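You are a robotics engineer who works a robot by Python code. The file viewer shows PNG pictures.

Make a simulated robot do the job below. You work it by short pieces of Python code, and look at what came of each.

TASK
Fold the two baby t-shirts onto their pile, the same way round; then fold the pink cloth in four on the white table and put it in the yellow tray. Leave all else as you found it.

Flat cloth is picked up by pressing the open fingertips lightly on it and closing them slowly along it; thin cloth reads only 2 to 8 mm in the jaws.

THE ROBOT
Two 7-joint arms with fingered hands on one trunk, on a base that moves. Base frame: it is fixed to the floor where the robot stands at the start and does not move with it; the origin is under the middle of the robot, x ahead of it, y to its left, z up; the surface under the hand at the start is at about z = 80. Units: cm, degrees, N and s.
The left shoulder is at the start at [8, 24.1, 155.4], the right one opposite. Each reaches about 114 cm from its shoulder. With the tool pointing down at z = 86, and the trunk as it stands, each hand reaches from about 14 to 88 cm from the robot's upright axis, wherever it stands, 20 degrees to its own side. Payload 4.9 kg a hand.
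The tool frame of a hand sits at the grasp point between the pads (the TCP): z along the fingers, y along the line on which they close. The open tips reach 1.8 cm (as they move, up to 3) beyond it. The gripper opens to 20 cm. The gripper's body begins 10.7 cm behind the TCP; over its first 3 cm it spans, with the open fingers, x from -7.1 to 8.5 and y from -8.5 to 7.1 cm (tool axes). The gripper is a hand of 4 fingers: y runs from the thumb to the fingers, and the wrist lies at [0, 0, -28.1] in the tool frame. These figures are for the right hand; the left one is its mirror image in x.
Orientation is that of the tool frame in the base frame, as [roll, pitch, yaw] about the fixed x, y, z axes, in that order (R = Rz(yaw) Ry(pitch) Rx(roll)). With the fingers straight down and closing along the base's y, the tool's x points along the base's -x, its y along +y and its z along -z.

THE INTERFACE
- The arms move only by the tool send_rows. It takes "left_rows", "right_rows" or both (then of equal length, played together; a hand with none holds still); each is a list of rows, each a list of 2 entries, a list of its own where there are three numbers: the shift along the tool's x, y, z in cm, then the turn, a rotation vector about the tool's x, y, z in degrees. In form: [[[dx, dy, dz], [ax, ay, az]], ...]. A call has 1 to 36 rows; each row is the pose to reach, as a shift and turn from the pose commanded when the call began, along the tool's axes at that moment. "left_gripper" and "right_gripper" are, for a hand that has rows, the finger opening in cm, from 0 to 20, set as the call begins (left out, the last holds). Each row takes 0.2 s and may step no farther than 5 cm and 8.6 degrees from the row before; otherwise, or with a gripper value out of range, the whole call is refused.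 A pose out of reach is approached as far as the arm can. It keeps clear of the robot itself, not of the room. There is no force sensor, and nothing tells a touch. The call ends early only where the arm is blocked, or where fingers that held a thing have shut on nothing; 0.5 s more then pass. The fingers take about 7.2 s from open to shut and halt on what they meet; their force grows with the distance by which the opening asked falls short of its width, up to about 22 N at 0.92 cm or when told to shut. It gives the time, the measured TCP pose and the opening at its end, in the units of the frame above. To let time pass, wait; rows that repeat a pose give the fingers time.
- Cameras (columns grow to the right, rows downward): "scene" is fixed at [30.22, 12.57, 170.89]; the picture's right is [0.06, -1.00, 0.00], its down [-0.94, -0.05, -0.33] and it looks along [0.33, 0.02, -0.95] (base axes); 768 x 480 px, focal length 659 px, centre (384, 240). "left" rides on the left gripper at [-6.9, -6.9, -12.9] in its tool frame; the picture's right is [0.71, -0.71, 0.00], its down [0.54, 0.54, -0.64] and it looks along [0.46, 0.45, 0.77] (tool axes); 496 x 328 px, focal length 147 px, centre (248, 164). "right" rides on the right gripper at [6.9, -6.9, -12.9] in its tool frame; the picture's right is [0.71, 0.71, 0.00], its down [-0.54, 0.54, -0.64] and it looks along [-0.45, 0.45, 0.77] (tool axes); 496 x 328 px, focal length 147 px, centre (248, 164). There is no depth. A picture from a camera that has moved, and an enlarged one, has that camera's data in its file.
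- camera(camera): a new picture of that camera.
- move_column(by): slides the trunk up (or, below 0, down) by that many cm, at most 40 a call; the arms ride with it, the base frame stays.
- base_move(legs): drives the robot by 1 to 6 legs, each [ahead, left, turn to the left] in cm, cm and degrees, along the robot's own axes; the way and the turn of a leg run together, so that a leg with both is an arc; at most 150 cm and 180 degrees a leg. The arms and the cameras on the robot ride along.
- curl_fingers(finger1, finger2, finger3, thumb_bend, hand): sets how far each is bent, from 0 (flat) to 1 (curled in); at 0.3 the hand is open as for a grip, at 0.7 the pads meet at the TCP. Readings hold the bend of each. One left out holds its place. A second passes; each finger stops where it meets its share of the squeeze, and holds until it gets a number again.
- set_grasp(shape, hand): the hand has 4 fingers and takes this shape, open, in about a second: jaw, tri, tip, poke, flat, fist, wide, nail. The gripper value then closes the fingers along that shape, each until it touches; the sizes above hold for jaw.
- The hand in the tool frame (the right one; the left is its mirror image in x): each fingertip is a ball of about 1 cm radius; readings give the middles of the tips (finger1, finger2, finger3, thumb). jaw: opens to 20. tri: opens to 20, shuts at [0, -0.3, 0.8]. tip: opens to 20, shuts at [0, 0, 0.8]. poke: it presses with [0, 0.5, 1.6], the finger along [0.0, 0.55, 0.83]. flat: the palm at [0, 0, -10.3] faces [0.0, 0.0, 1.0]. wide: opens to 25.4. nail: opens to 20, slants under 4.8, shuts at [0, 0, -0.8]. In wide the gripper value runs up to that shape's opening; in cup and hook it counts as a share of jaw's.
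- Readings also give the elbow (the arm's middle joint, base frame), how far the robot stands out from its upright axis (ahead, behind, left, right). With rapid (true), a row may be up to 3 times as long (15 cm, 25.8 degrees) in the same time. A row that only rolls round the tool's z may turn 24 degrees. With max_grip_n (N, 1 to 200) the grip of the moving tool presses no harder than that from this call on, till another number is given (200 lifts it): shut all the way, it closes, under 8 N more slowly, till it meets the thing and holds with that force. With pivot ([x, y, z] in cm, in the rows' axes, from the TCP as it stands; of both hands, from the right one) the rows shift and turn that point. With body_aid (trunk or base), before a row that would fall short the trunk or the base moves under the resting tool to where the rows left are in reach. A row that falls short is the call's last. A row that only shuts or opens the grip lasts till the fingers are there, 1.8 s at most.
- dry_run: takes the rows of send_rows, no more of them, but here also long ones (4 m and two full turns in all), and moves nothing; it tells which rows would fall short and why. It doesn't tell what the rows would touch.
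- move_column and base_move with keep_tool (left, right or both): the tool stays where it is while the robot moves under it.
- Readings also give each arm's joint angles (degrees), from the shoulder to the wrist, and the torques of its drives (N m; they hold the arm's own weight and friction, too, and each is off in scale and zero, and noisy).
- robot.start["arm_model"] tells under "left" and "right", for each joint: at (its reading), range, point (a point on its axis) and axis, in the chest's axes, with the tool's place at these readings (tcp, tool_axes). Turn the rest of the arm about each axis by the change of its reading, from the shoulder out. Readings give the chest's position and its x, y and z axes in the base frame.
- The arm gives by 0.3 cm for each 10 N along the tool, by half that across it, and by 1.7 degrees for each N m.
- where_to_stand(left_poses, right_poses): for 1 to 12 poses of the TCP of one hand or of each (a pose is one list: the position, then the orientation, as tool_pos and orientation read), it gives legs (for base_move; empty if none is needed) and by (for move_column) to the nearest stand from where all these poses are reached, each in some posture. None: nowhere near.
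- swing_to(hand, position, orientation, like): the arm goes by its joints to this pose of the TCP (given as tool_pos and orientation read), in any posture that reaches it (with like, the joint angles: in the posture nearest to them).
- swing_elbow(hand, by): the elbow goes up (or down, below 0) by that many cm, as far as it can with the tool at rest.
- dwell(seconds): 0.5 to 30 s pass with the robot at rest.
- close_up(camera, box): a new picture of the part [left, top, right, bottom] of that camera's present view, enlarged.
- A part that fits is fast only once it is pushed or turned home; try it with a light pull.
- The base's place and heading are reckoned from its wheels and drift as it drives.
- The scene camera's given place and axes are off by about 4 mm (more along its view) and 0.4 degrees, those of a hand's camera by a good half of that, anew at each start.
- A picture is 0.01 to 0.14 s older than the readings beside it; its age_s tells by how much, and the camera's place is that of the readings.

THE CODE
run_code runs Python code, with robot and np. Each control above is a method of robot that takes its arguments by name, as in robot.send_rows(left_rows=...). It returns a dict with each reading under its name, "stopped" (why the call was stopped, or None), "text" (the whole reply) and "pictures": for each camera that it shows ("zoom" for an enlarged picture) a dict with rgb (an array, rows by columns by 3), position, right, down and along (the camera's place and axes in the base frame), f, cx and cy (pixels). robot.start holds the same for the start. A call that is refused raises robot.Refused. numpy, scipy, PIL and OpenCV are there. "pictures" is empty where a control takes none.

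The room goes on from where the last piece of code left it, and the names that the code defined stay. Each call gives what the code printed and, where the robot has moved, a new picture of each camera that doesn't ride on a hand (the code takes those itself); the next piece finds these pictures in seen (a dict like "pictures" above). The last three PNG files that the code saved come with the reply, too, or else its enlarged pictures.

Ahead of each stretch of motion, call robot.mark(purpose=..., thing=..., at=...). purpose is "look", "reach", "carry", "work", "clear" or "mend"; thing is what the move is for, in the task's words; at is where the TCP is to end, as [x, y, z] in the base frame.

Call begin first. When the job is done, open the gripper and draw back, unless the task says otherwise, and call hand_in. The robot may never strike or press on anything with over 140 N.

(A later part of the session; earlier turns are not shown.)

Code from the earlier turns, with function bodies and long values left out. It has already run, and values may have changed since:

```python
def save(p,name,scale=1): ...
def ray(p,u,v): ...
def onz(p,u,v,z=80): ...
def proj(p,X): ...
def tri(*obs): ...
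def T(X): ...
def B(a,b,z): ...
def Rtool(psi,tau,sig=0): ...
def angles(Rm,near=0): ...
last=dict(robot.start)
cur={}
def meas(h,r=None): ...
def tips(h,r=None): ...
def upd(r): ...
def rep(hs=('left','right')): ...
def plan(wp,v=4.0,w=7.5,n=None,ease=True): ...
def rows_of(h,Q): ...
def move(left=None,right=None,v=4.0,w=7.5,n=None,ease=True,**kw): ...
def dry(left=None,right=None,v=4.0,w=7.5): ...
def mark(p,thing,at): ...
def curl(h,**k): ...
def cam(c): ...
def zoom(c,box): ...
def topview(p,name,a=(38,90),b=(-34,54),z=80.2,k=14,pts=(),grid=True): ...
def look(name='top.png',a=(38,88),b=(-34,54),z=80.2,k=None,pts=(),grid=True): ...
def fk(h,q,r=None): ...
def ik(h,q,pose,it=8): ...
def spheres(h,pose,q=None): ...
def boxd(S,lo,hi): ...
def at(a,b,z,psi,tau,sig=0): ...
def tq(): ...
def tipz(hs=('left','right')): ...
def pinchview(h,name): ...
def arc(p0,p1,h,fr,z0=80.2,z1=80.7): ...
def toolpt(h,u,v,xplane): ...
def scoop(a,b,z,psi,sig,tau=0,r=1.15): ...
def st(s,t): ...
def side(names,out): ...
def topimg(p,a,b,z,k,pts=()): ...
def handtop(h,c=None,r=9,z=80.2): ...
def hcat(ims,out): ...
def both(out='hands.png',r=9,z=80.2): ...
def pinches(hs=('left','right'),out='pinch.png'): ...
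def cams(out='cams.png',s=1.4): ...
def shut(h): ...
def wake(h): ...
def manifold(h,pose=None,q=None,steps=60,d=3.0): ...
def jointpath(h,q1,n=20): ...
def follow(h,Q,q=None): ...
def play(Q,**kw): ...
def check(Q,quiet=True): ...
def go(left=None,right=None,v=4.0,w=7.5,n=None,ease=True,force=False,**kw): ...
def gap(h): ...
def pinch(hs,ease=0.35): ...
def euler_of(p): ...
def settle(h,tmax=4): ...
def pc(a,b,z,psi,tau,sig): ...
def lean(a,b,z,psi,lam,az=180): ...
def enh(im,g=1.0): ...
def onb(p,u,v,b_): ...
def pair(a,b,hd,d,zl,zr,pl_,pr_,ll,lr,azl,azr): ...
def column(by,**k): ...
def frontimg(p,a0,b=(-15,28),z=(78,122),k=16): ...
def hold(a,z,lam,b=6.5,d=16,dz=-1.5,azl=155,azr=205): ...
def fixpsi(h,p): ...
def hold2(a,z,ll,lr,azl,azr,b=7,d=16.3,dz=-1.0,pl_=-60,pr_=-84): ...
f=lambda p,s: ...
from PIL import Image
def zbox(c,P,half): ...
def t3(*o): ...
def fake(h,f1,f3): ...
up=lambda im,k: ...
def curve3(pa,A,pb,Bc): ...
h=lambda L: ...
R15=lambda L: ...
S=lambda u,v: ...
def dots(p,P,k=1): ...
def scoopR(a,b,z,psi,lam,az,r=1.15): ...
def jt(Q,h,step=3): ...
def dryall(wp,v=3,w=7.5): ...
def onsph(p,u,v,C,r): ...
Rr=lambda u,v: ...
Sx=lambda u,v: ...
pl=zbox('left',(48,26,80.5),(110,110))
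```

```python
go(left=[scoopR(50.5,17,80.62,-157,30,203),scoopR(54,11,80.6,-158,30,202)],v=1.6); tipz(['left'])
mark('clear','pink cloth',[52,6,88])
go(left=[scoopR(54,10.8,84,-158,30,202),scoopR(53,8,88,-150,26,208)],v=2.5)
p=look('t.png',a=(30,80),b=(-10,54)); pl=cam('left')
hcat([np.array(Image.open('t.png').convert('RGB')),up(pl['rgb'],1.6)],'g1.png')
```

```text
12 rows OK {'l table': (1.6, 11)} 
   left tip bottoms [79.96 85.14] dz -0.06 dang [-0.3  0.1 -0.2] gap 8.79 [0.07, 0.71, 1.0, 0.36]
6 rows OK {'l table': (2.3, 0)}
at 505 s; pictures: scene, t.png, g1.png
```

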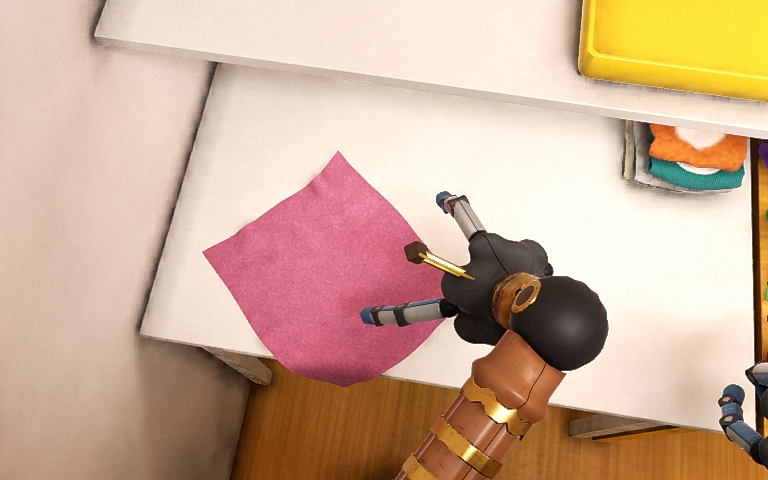

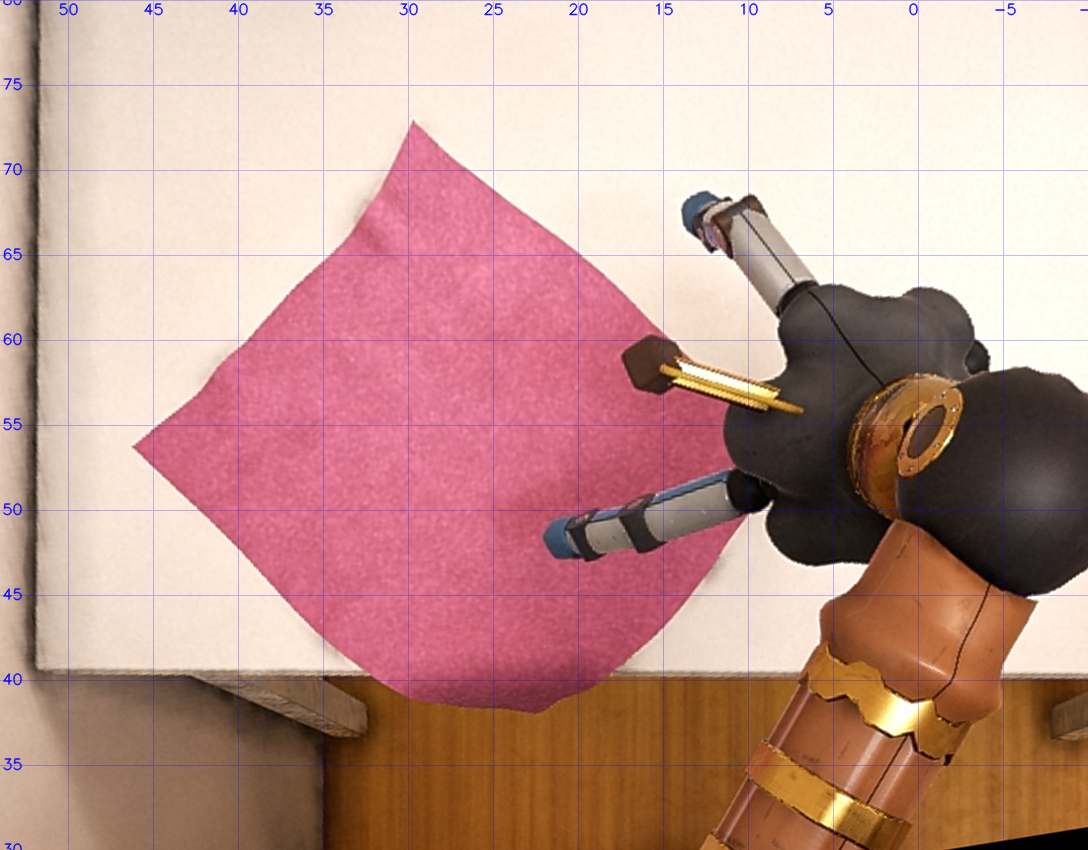

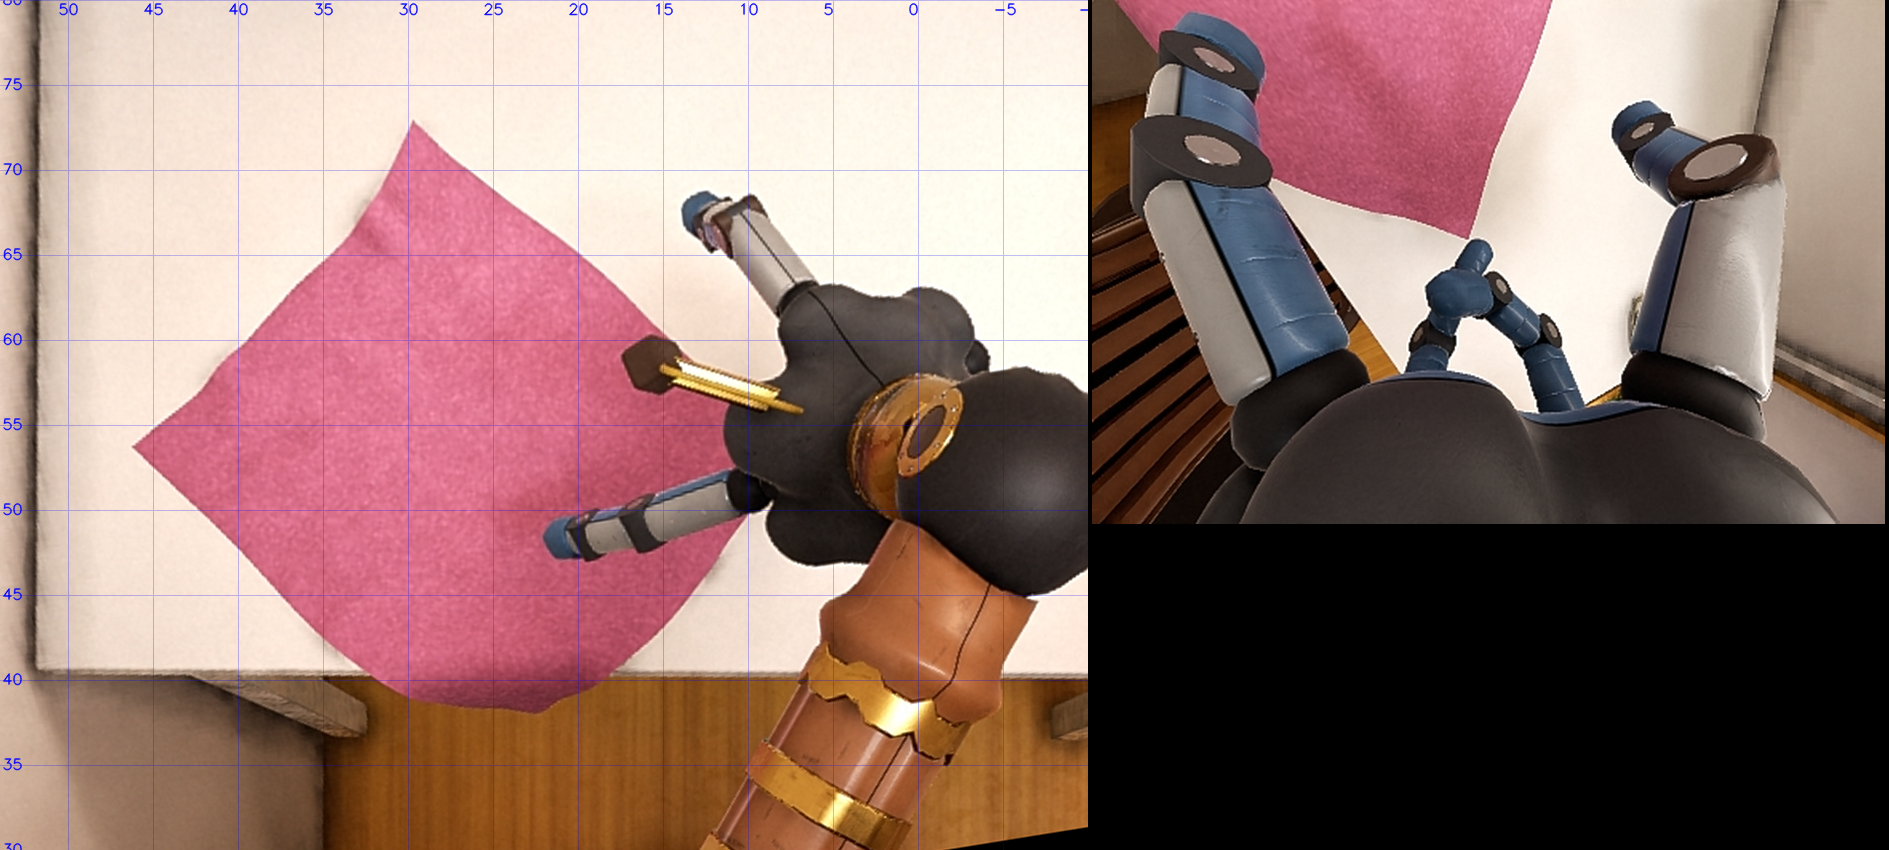

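```python
NR=T(onz(pl,(1469-1092)/1.6,239/1.6,80.15))[:2]; FR=np.array([72.8,29.7]); FL=np.array([53.8,46.2])
print(NR,np.linalg.norm(NR-FR),np.linalg.norm(FR-FL),np.linalg.norm(NR-FL))
im=topimg(pl,(38,76),(2,40),80.15,20); hcat([im],'g1.png'); rep()
```

```text
[53.93  6.37] 30.007401199844303 25.16445906432324 39.83172641107577
left pose [  53.61    8.23   89.03 -149.76   -1.     26.  ] err [ 0.03 -0.13 -0.19] w 15.8 bend [0.07, 0.69, 1.0, 0.36]
   wrist [ 42.73   2.45 114.28] elbow [  6.71  23.   110.6 ] q [-13.1, -3.1, -22.6, 103.7, -23.0, -86.3, -121.7]
right pose [ 43.67 -24.14  93.73 128.17  21.72   9.68] err [-0.01 -0.06 -0.  ] w 17.46 bend [0.0, 0.69, 1.0, 0.34]
   wrist [ 32.78 -27.12 119.46] elbow [ -8.67 -27.42 115.  ] q [-4.2, -30.9, 11.8, 132.3, 11.9, -78.8, -128.9]
t 505.0 stopped None
at 505 s; pictures: g1.png
```

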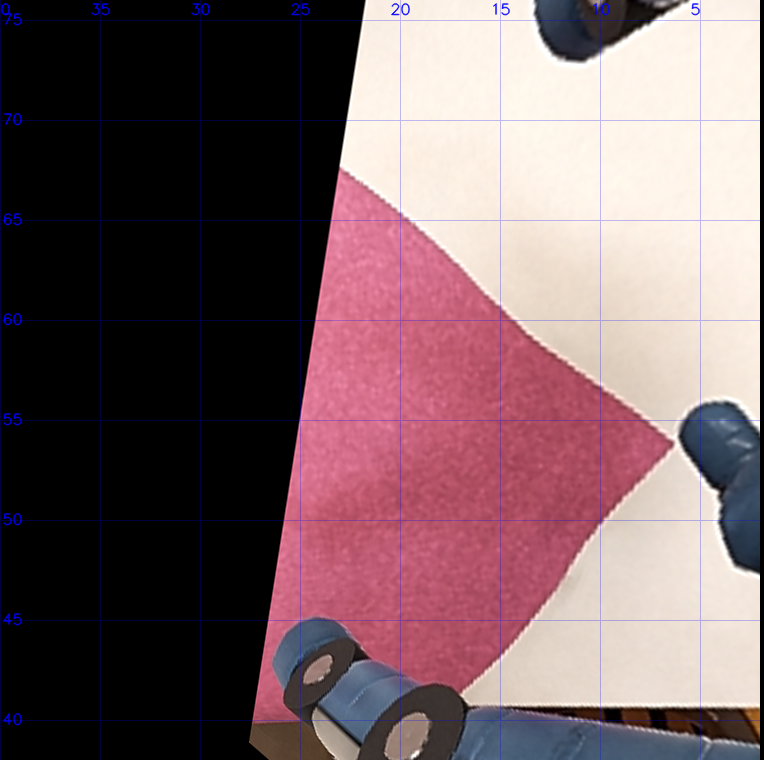

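```python
f=np.array(last['left_fingertips']); print(f)
def press2(h,c,psi,zb):
    "both tips (finger2, thumb) level, their midpoint over c, tip bottoms at zb"
    f=np.array(last[h+'_fingertips']); d=f[1]-f[3]; sig=-np.degrees(np.arctan2(d[2],d[1])); Rm=Rtool(psi,0,sig); m=(f[1]+f[3])/2
    return np.r_[np.array([c[0],c[1],zb+1.0])-Rm@m,psi,0,sig]
c0=(NR+FL)/2; print(c0)
mark('reach','pink cloth',[*c0,81])
go(left=[lean(52.3,17,88,-137,12,220),press2('left',c0,-129,83),press2('left',c0,-129,79.95)],v=2.5); tipz(['left']); print(tips('left').round(2))
```

```text
[[-13.87   0.04  -0.98]
 [ -0.04   1.22   0.79]
 [ -2.59   0.04  -5.76]
 [  0.06 -10.1    0.8 ]]
[53.86 26.28]
10 rows OK {'l table': (1.6, 9)} 
   left tip bottoms [80.13 79.96] dz 0.06 dang [-0.  -0.  -0.3] gap 9.09 [0.07, 0.7, 1.0, 0.36]
[[40.37 31.42 82.78]
 [50.55 21.95 81.13]
 [49.15 24.33 87.56]
 [57.58 30.53 80.96]]
at 507 s; pictures: scene
```

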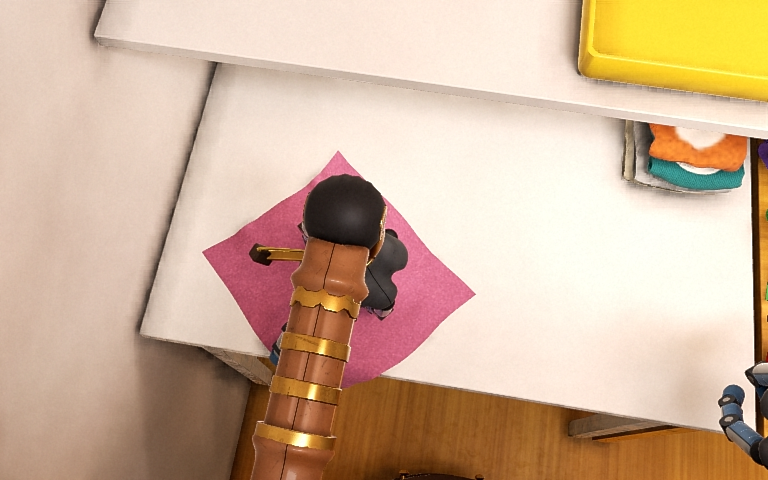

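```python
import inspect
rep()
p=cam('scene')
from PIL import Image
Image.fromarray(p['rgb']).save('now.png')
```

```text
left pose [  51.18   22.72   81.8  -129.     -0.     -0.2 ] err [ 0.11 -0.12  0.06] w 15.82 bend [0.07, 0.7, 1.0, 0.36]
   wrist [ 51.24  22.79 109.9 ] elbow [  9.66  24.6  110.8 ] q [0.5, 0.0, -8.7, 94.5, 0.2, -94.5, -126.6]
right pose [ 43.61 -24.14  93.75 128.17  21.72   9.68] err [-0.07 -0.05  0.02] w 17.46 bend [0.0, 0.69, 1.0, 0.34]
   wrist [ 32.72 -27.11 119.48] elbow [ -8.67 -27.42 115.1 ] q [-4.2, -30.9, 11.8, 132.3, 11.9, -78.7, -128.9]
t 507.3 stopped None
at 507 s; pictures: now.png
```

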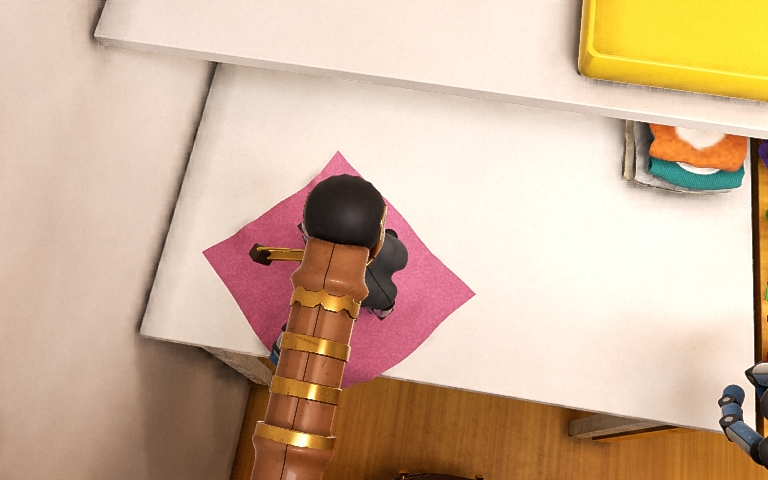

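```python
print(cur, tips('left').round(2))
```

```text
{'left': array([  51.06,   22.84,   81.74, -129.  ,    0.  ,    0.05]), 'right': array([ 43.69, -24.08,  93.73, 128.07,  21.97,   9.9 ])} [[40.37 31.42 82.78]
 [50.55 21.95 81.13]
 [49.15 24.33 87.56]
 [57.58 30.53 80.96]]
at 507 s; pictures: none, as the robot has not moved
```

```python
c0=np.array([53.86,26.28]); c1=np.array([52.9,3.5])
W=[press2('left',c0+(c1-c0)*u+np.array([1.0*np.sin(np.pi*u),0]),-129-51*u,79.9) for u in (0.25,0.5,0.75,1.0)]
Q=dry(left=W,v=1.6,w=3.5); check(Q,False); jt(Q,'left')
```

```text
17 rows: every row is in reach
left fingertips at the last pose, as now bent (base frame): [[49.9, 12.4, 82.5], [47.5, -1.4, 80.8], [48.7, 1.1, 87.2], [58.5, -2.5, 80.8]]
17 rows OK {'l shelf': (10.2, 0), 'l wall': (18.2, 0), 'l table': (1.5, 16), 'l ik': (-0.0, 16), 'l lim': (19.5, 16), 'arms': (17.7, 16)} {'left': [-12.0, 3.0, -21.0, 91.0, 1.0, -93.0, -153.0]}
0 [51. 22. 82.] [0, 0, -9, 94, 0, -94, -127] 0.0
3 [51. 19. 82.] [-2, 0, -11, 94, 0, -94, -131] 0.0
6 [50. 15. 82.] [-5, 0, -14, 94, 0, -94, -137] 0.0
9 [50. 11. 82.] [-7, 1, -16, 93, 0, -93, -142] 0.0
12 [49.  7. 82.] [-9, 2, -19, 92, 0, -93, -147] 0.0
15 [48.  4. 82.] [-12, 3, -21, 91, 1, -93, -152] 0.0
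16 [48.  4. 82.] [-12, 3, -21, 91, 1, -93, -153] 0.0
at 507 s; pictures: scene
```

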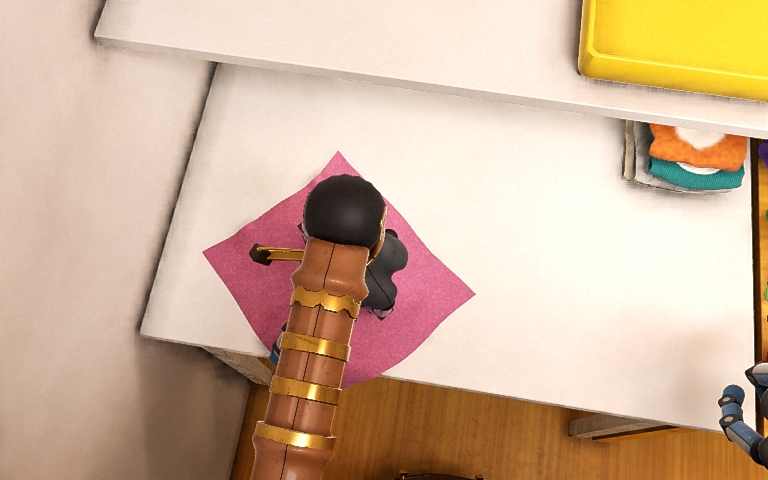

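```python
mark('work','pink cloth',W[-1])
go(left=W[:2],v=1.6,w=3.5); tipz(['left'])
p=look('top.png',a=(32,80),b=(-20,52),pts=tips('left')[[1,3]])
```

```text
10 rows OK {'l table': (1.5, 9)} 
   left tip bottoms [80.1  79.97] dz 0.03 dang [-0.   0.2  0.2] gap 8.67 [0.07, 0.72, 1.0, 0.36]
at 510 s; pictures: scene, top.png
```

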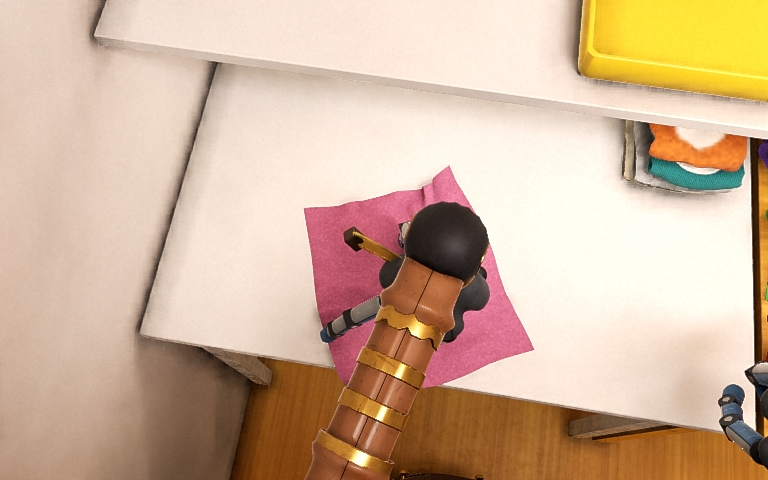

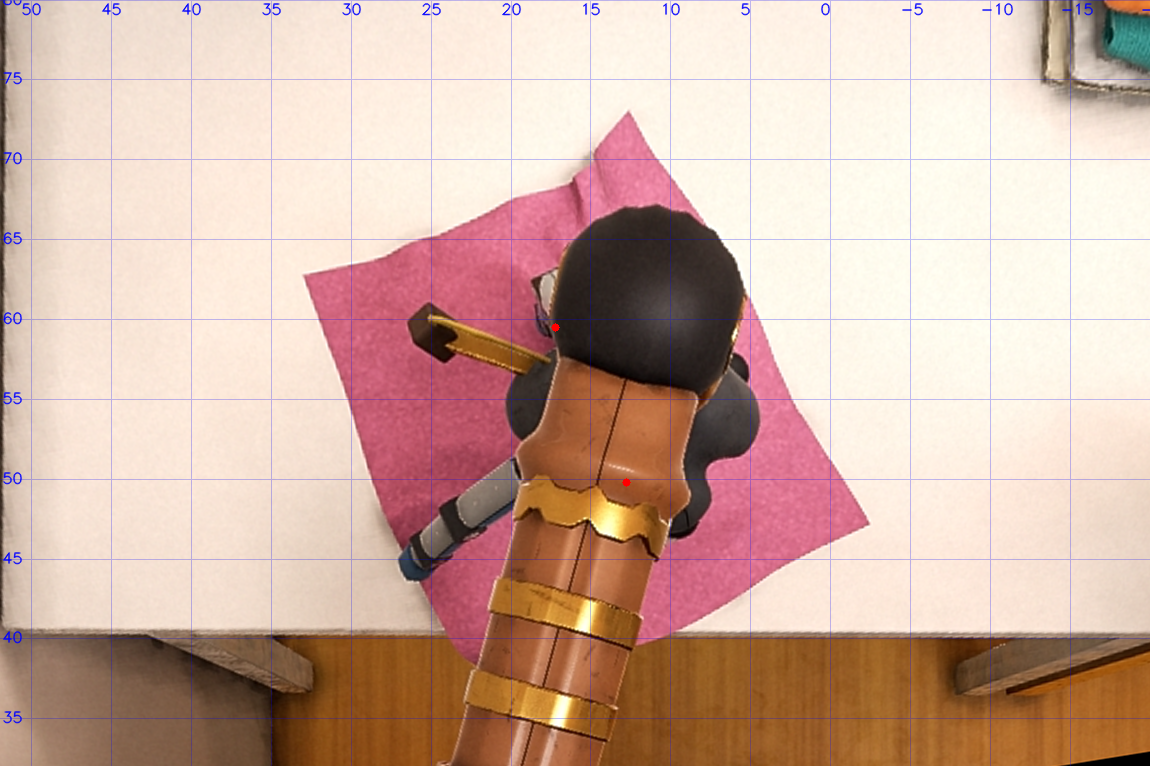

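```python
go(left=W[2:],v=1.6,w=3.5); tipz(['left'])
p=look('top.png',a=(32,80),b=(-25,35),pts=tips('left')[[1,3]])
pl=cam('left'); pr=cam('right'); hcat([up(enh(pl['rgb']),1.5),up(enh(pr['rgb']),1.5)],'hands.png')
```

```text
10 rows OK {'l table': (1.5, 9)} 
   left tip bottoms [80.18 79.97] dz 0.07 dang [0. 0. 0.] gap 8.85 [0.07, 0.72, 1.0, 0.36]
at 512 s; pictures: scene, top.png, hands.png
```

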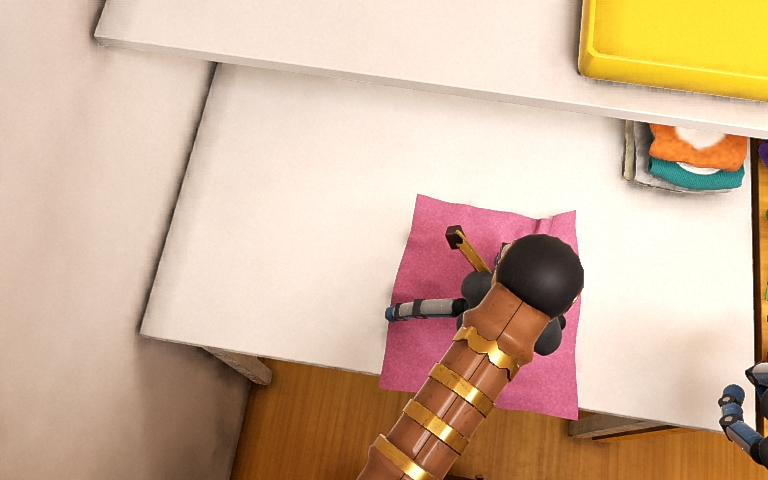

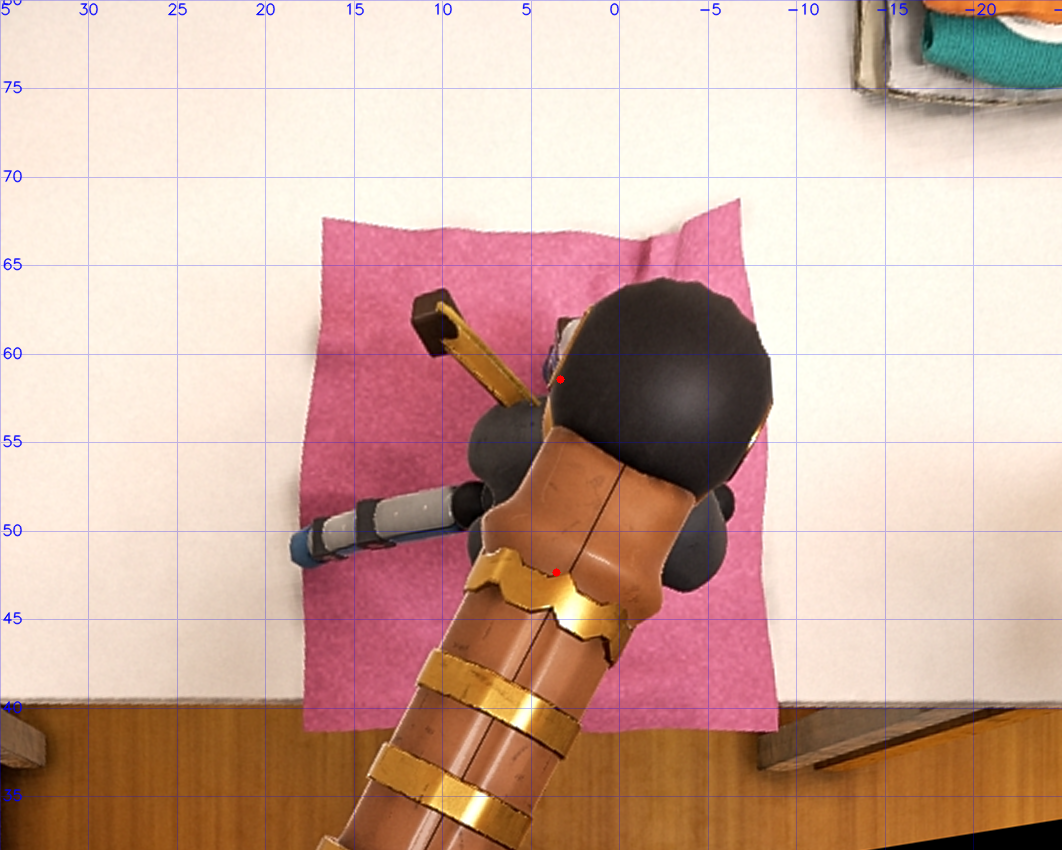

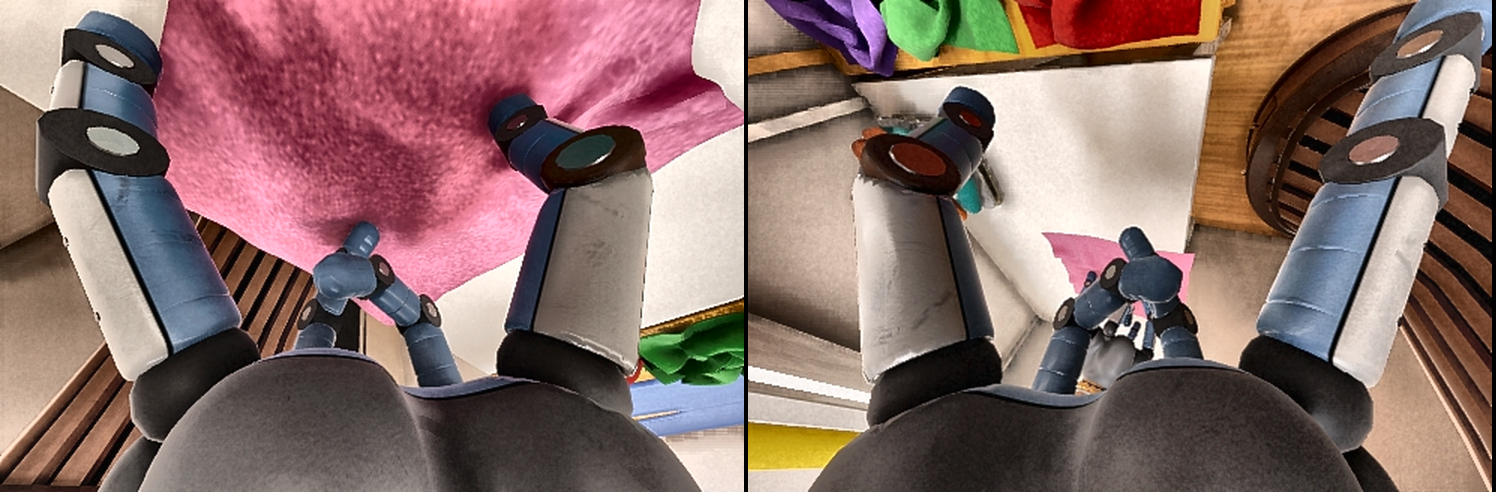

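```python
Wn=press2('left',(51.5,6.4),-180,79.9)
mark('work','pink cloth',Wn)
go(left=[Wn],v=1.2); tipz(['left'])
p=look('top.png',a=(32,80),b=(-25,35),pts=tips('left')[[1,3]])
pl=cam('left'); pr=zbox('right',(42,0,80),(80,53)); hcat([up(enh(pl['rgb']),1.5),up(enh(pr['rgb']),1.5)],'hands.png')
```

```text
5 rows OK {'l table': (1.3, 4)} 
   left tip bottoms [80.12 80.04] dz 0.11 dang [-0.1 -0.2  0.2] gap 8.64 [0.07, 0.73, 1.0, 0.36]
at 514 s; pictures: scene, top.png, hands.png
```

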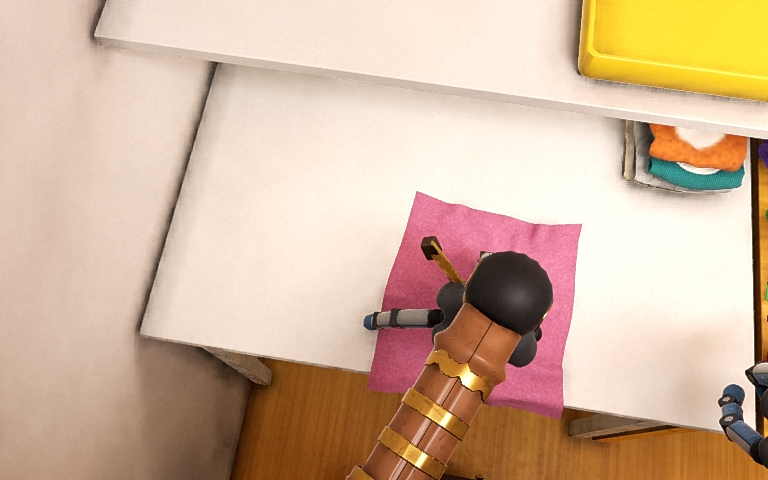

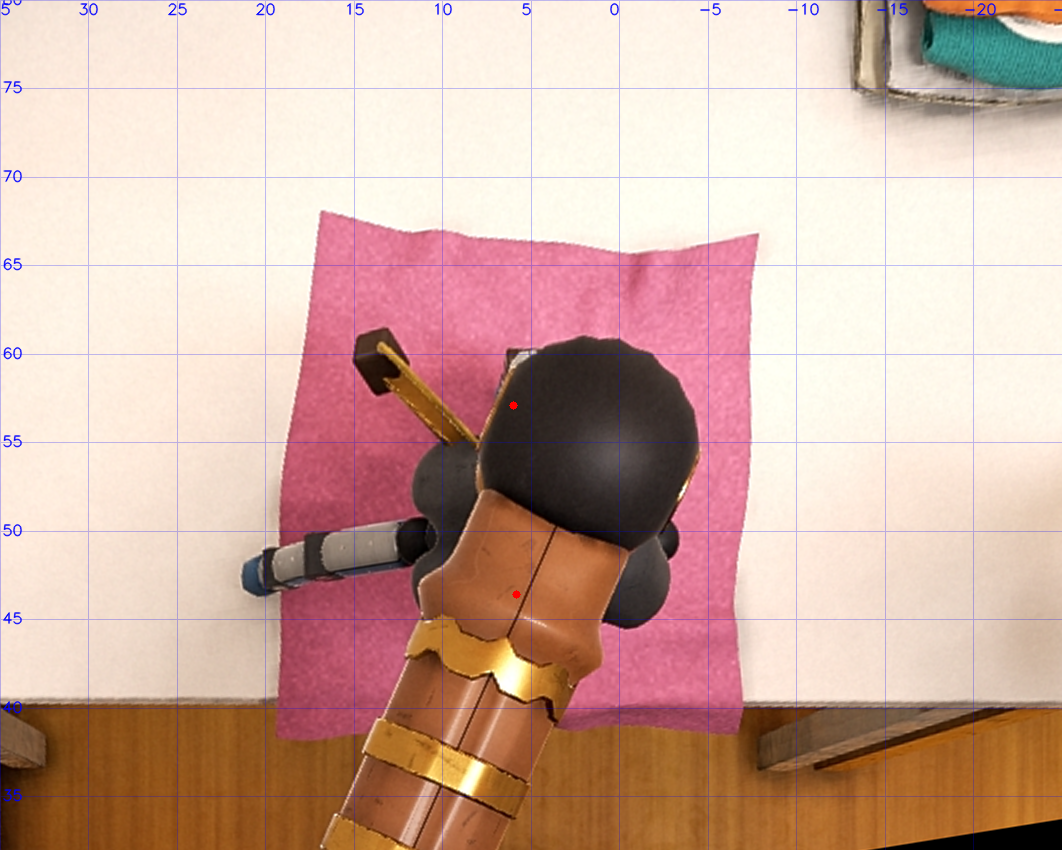

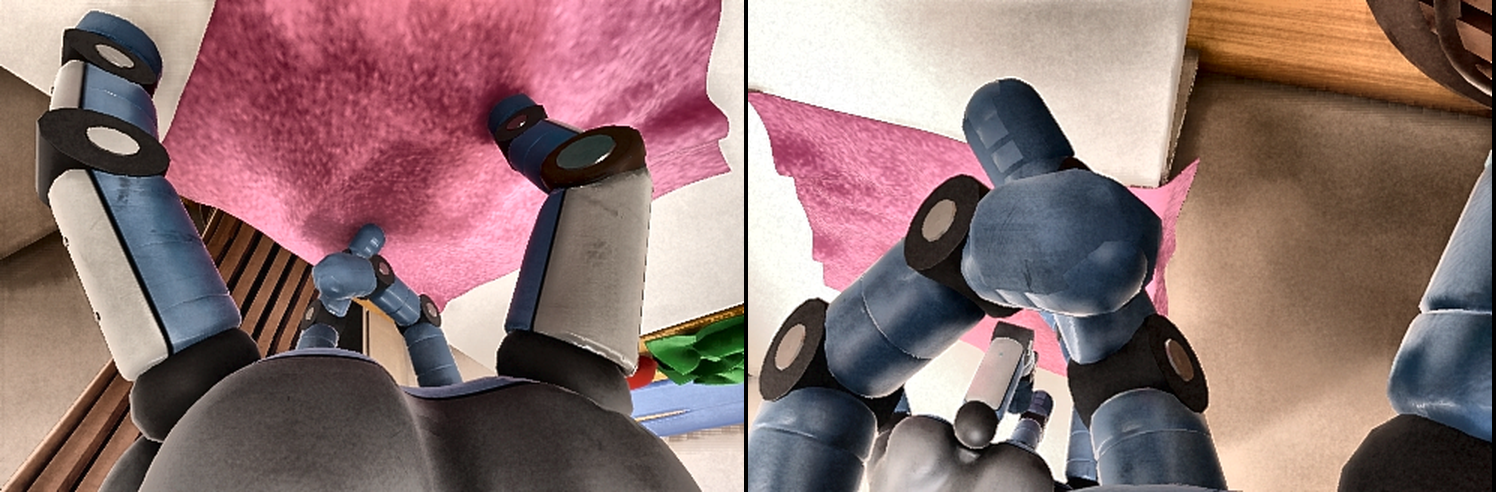

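```python
ps=cam('scene')
ux=proj(ps,B(38.55,-6.75,80.2)); print(ux)
print(t3((ps,ux[0],ux[1]),(pr,(1198-748)/1.5,157/1.5)))
for z in (80.2,79,78): print(z,T(onz(ps,*proj(ps,B(38.25,19.35,80.2)),z)).round(1),T(onz(ps,*ux,z)).round(1))
print(last['left_fingertips'],last['right_fingertips'])
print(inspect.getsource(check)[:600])
```

```text
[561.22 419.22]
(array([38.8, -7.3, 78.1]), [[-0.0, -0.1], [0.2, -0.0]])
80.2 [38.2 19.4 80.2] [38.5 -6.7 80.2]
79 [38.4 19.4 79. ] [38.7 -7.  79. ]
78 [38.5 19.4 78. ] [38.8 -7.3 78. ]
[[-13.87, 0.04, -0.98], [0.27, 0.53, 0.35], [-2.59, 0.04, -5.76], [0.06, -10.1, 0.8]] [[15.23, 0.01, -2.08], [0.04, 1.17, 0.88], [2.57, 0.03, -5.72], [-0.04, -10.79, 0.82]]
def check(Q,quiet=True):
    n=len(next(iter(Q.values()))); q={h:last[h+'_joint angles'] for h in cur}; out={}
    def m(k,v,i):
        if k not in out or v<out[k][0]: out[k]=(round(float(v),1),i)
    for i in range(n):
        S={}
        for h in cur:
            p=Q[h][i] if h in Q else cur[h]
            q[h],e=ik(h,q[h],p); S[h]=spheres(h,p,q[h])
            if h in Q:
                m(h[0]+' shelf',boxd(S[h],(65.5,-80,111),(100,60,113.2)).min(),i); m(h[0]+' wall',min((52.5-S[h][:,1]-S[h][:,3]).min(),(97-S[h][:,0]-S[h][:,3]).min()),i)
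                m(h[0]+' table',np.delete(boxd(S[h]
at 514 s; pictures: none, as the robot has not moved
```

```python
bL,bR=18.0,-5.9
WL=[cur['left']+[-0.3,0.3,2.5,0,0,0], scoopR(38.5,13.5,85.5,-180,22,180), scoopR(34.3,17.5,80.5,-180,38,180), scoopR(35.3,bL,76.6,-180,42,180)]
WR=[scoopR(42,-21,91.5,138,26,192), scoopR(37,-12,86,162,34,186), scoopR(34.3,-6.8,80.5,177,40,181), scoopR(35.3,bR,76.6,180,42,180)]
Q=dry(left=WL,right=WR,v=3.5); check(Q,False); jt(Q,'left'); jt(Q,'right')
```

```text
11 rows: every row is in reach
left fingertips at the last pose, as now bent (base frame): [[38.1, 28.1, 78.6], [37.2, 14.0, 77.2], [33.8, 17.2, 82.1], [45.3, 13.4, 84.0]]
right fingertips at the last pose, as now bent (base frame): [[31.9, -24.6, 79.5], [34.5, -9.4, 76.5], [30.7, -11.7, 82.2], [43.3, -10.3, 84.5]]
11 rows OK {'l shelf': (15.2, 0), 'l wall': (19.6, 10), 'l table': (2.0, 0), 'l ik': (-0.0, 10), 'l lim': (8.3, 5), 'r shelf': (20.3, 0), 'r wall': (45.5, 0), 'r table': (5.2, 10), 'r ik': (-0.0, 10), 'r lim': (15.1, 0), 'arms': (8.7, 10)} {'left': [-7.0, -39.0, -8.0, 106.0, -20.0, -27.0, -160.0], 'right': [-6.0, -37.0, -20.0, 104.0, -50.0, -38.0, -124.0]}
0 [47.  6. 82.] [-10, -2, -19, 96, -1, -93, -156] 0.0
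3 [44.  9. 86.] [-9, -10, -17, 109, -6, -92, -160] 0.0
6 [37. 15. 86.] [-11, -33, -11, 121, -13, -62, -164] 0.0
9 [35. 18. 79.] [-8, -39, -8, 108, -19, -29, -160] 0.0
10 [36. 18. 78.] [-7, -39, -8, 106, -20, -27, -160] 0.0
0 [ 43. -24.  93.] [-5, -32, 11, 132, 11, -77, -130] 0.0
3 [ 40. -18.  90.] [-10, -39, 2, 130, -3, -62, -134] 0.0
6 [ 36. -10.  86.] [-12, -42, -11, 121, -25, -48, -132] 0.0
9 [35. -6. 79.] [-7, -38, -20, 106, -48, -39, -125] 0.0
10 [36. -6. 78.] [-6, -37, -20, 104, -50, -38, -124] 0.0
at 514 s; pictures: scene
```

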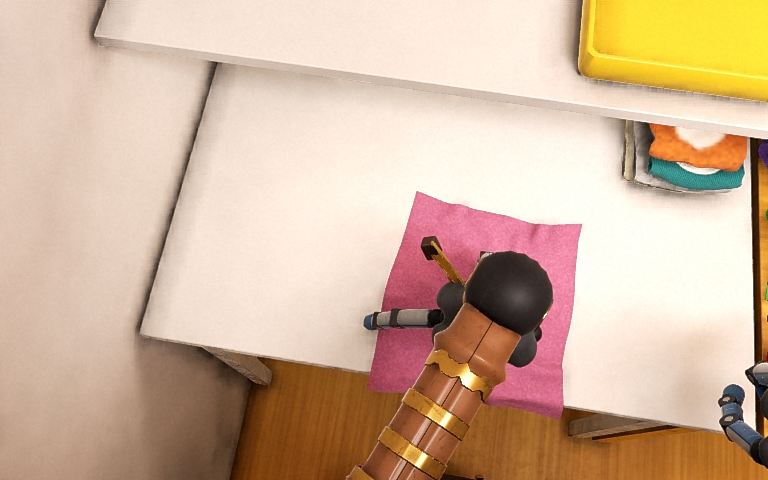

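```python
mark('reach','pink cloth',WR[-1])
go(left=WL,right=WR,v=3.0,w=6)
curl('left',finger1=0.0,finger2=0.69,thumb_bend=0.36)
rep(); print(tips('left').round(1),tips('right').round(1))
p=look('top.png',a=(32,80),b=(-25,35),pts=[tips('left')[1],tips('right')[1]])
pl=zbox('left',(39,18,78),(75,50)); pr=zbox('right',(39,-6,78),(75,50))
hcat([dots(pl,[(38.4,19.4,78.5),(40.3,19.4,80.1)],1.5),dots(pr,[(38.8,-7.3,78.1),(40.3,-7,80.1)],1.5)],'hands.png')
```

```text
13 rows OK {'l table': (1.9, 0)} 
left pose [  35.7    17.98   77.85 -180.3    -0.     42.1 ] err [ 0.08 -0.02 -0.11] w 15.64 bend [0.07, 0.69, 1.0, 0.37]
   wrist [16.86 18.08 98.7 ] elbow [-17.71  30.87 117.5 ] q [-21.2, -37.7, -4.4, 106.3, -28.9, -31.1, -142.4]
right pose [ 35.51  -5.9   77.95 180.18  -0.27  41.9 ] err [-0.11 -0.   -0.01] w 17.46 bend [0.0, 0.69, 1.0, 0.34]
   wrist [16.74 -5.83 98.87] elbow [-13.4  -27.39 117.6 ] q [-7.5, -37.4, -19.9, 104.0, -50.1, -38.4, -122.6]
t 518.5 stopped None
[[35.1 31.9 78.6]
 [35.3 18.  76.4]
 [31.8 20.6 82.1]
 [43.5 17.9 83.8]] [[ 34.1 -21.1  79.5]
 [ 35.2  -5.9  76.5]
 [ 31.7  -8.5  82.2]
 [ 44.1  -5.8  84.5]]
at 519 s; pictures: scene, top.png, hands.png
```

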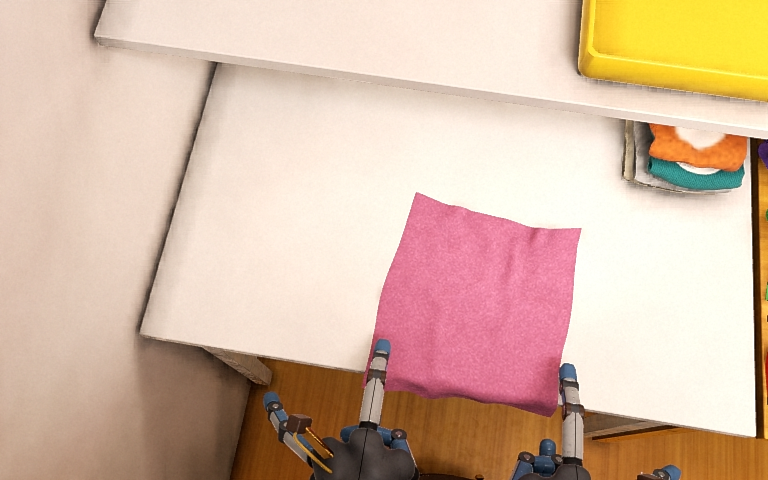

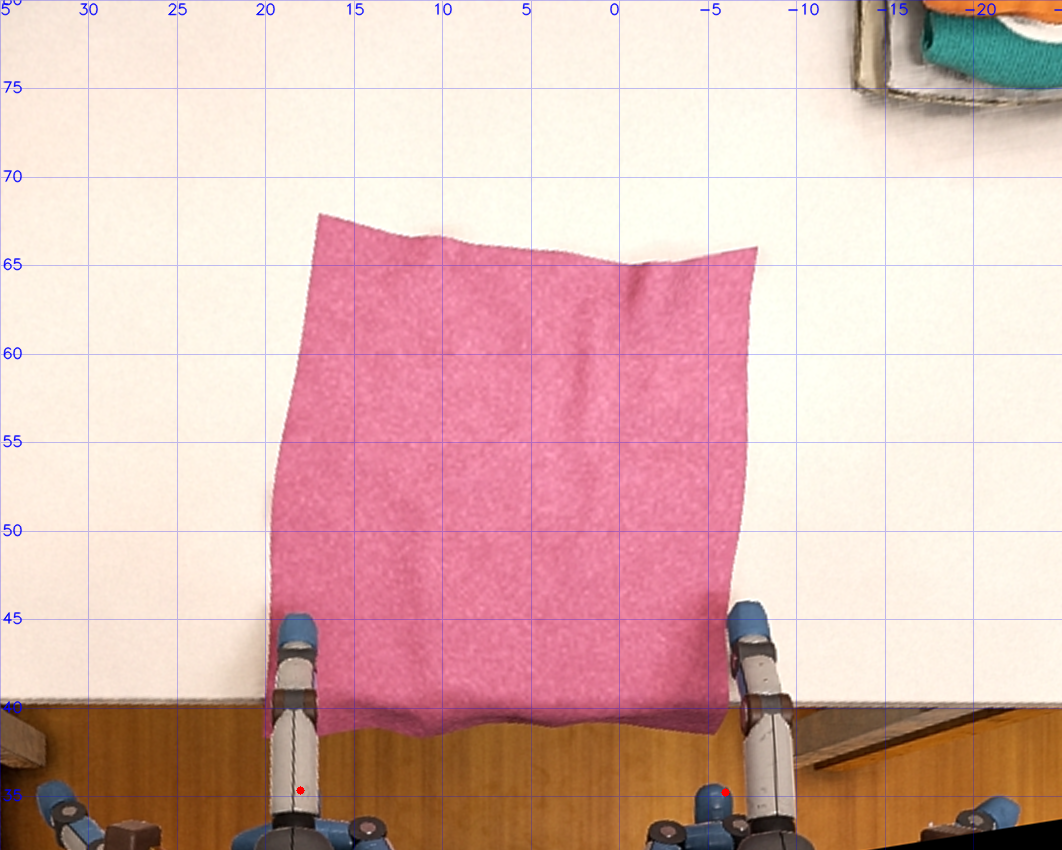

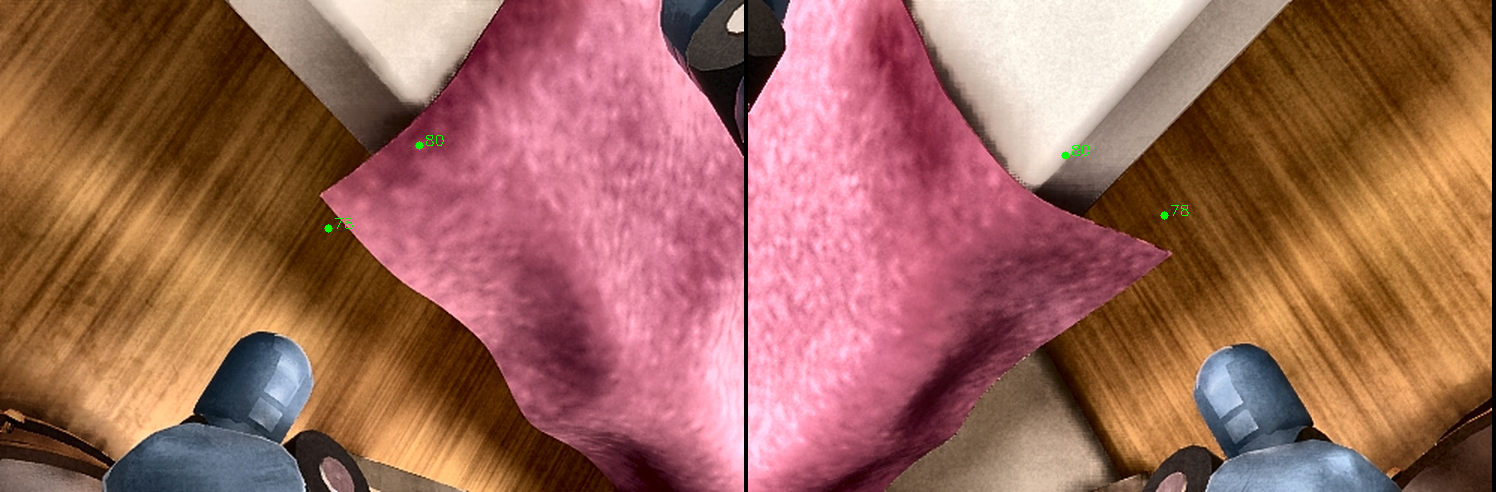

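```python
ps=cam('scene')
uR=proj(ps,B(38.5,-5.55,80.2)); uL=proj(ps,B(38.35,20.1,80.2))
print(t3((ps,*uR),(pr,(1172-748)/1.5,254/1.5)), t3((ps,*uL),(pl,320/1.5,196/1.5)))
pL=cam('left'); pR=cam('right')
hcat([up(enh(pL['rgb']),1.5),up(enh(pR['rgb']),1.5)],'hands.png')
print(T(onz(pr,(1030-748)/1.5,188/1.5,80.1)),T(onz(pl,420/1.5,105/1.5,80.1)))
```

```text
(array([38.8, -6.3, 76.5]), [[-0.5, 0.8], [-0.8, -3.1]]) (array([38.5, 20.2, 79.1]), [[-0.1, -0.1], [-0.0, 1.0]])
[40.4  -5.91 80.1 ] [40.92 19.85 80.1 ]
at 519 s; pictures: hands.png
```

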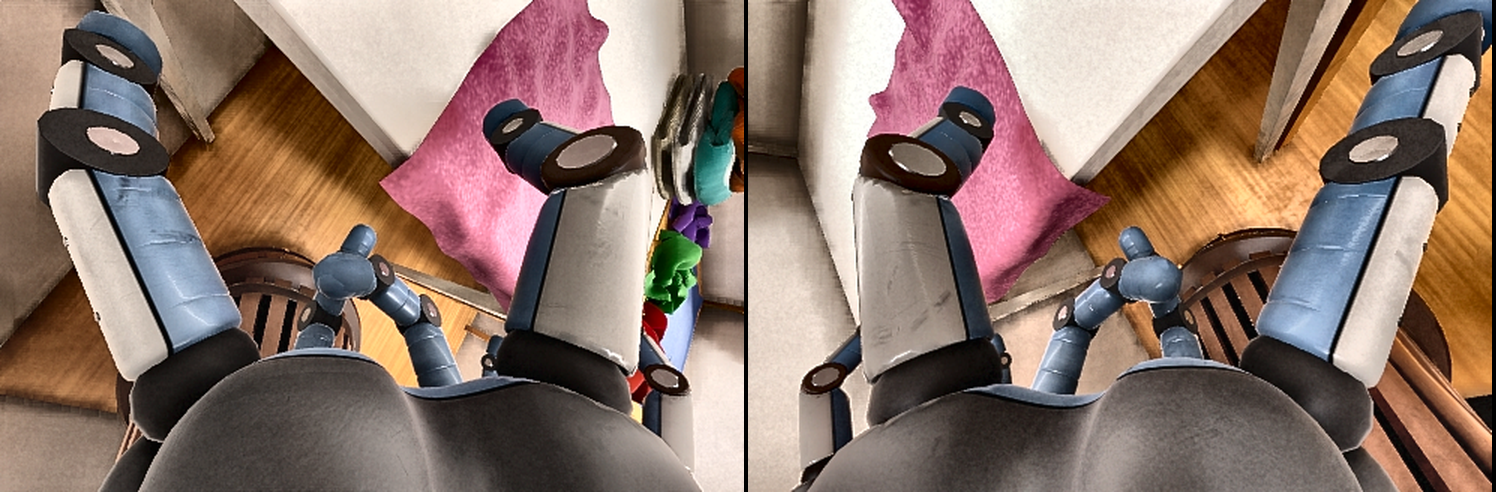

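```python
bL,bR=18.6,-4.7
SL=lambda a,z,b=None,lam=42:scoopR(a,bL if b is None else b,z,-180,lam,180); SR=lambda a,z,b=None,lam=42:scoopR(a,bR if b is None else b,z,180,lam,180)
WL=[SL(36.3,76.8,18.3),SL(38,77.0),SL(39.1,77.3),SL(39.15,78.3),SL(39.15,79.3),SL(39.1,80.2)]
WR=[SR(36.2,75.0,-5.2),SR(38,74.7),SR(39.15,75.1),SR(38.9,76.8),SR(38.35,78.6),SR(38.2,80.1)]
mark('reach','pink cloth',WR[-1])
go(left=WL,right=WR,v=1.3,force=True)
print(tips('left').round(1),tips('right').round(1))
pl=zbox('left',(39,18.6,80),(75,50)); pr=zbox('right',(38.5,-4.7,80),(75,50))
hcat([up(enh(pl['rgb']),1.5),up(enh(pr['rgb']),1.5)],'hands.png')
p=look('top.png',a=(32,72),b=(-15,27),pts=[tips('left')[1],tips('right')[1]])
```

```text
10 rows OK {'l table': (0.6, 5), 'r table': (1.3, 4)} 
[[38.9 32.5 82.1]
 [39.2 18.6 80. ]
 [35.7 21.2 85.7]
 [47.3 18.5 87.3]] [[ 37.  -19.9  83. ]
 [ 38.1  -4.7  80. ]
 [ 34.6  -7.2  85.7]
 [ 47.   -4.6  88. ]]
at 521 s; pictures: scene, hands.png, top.png
```

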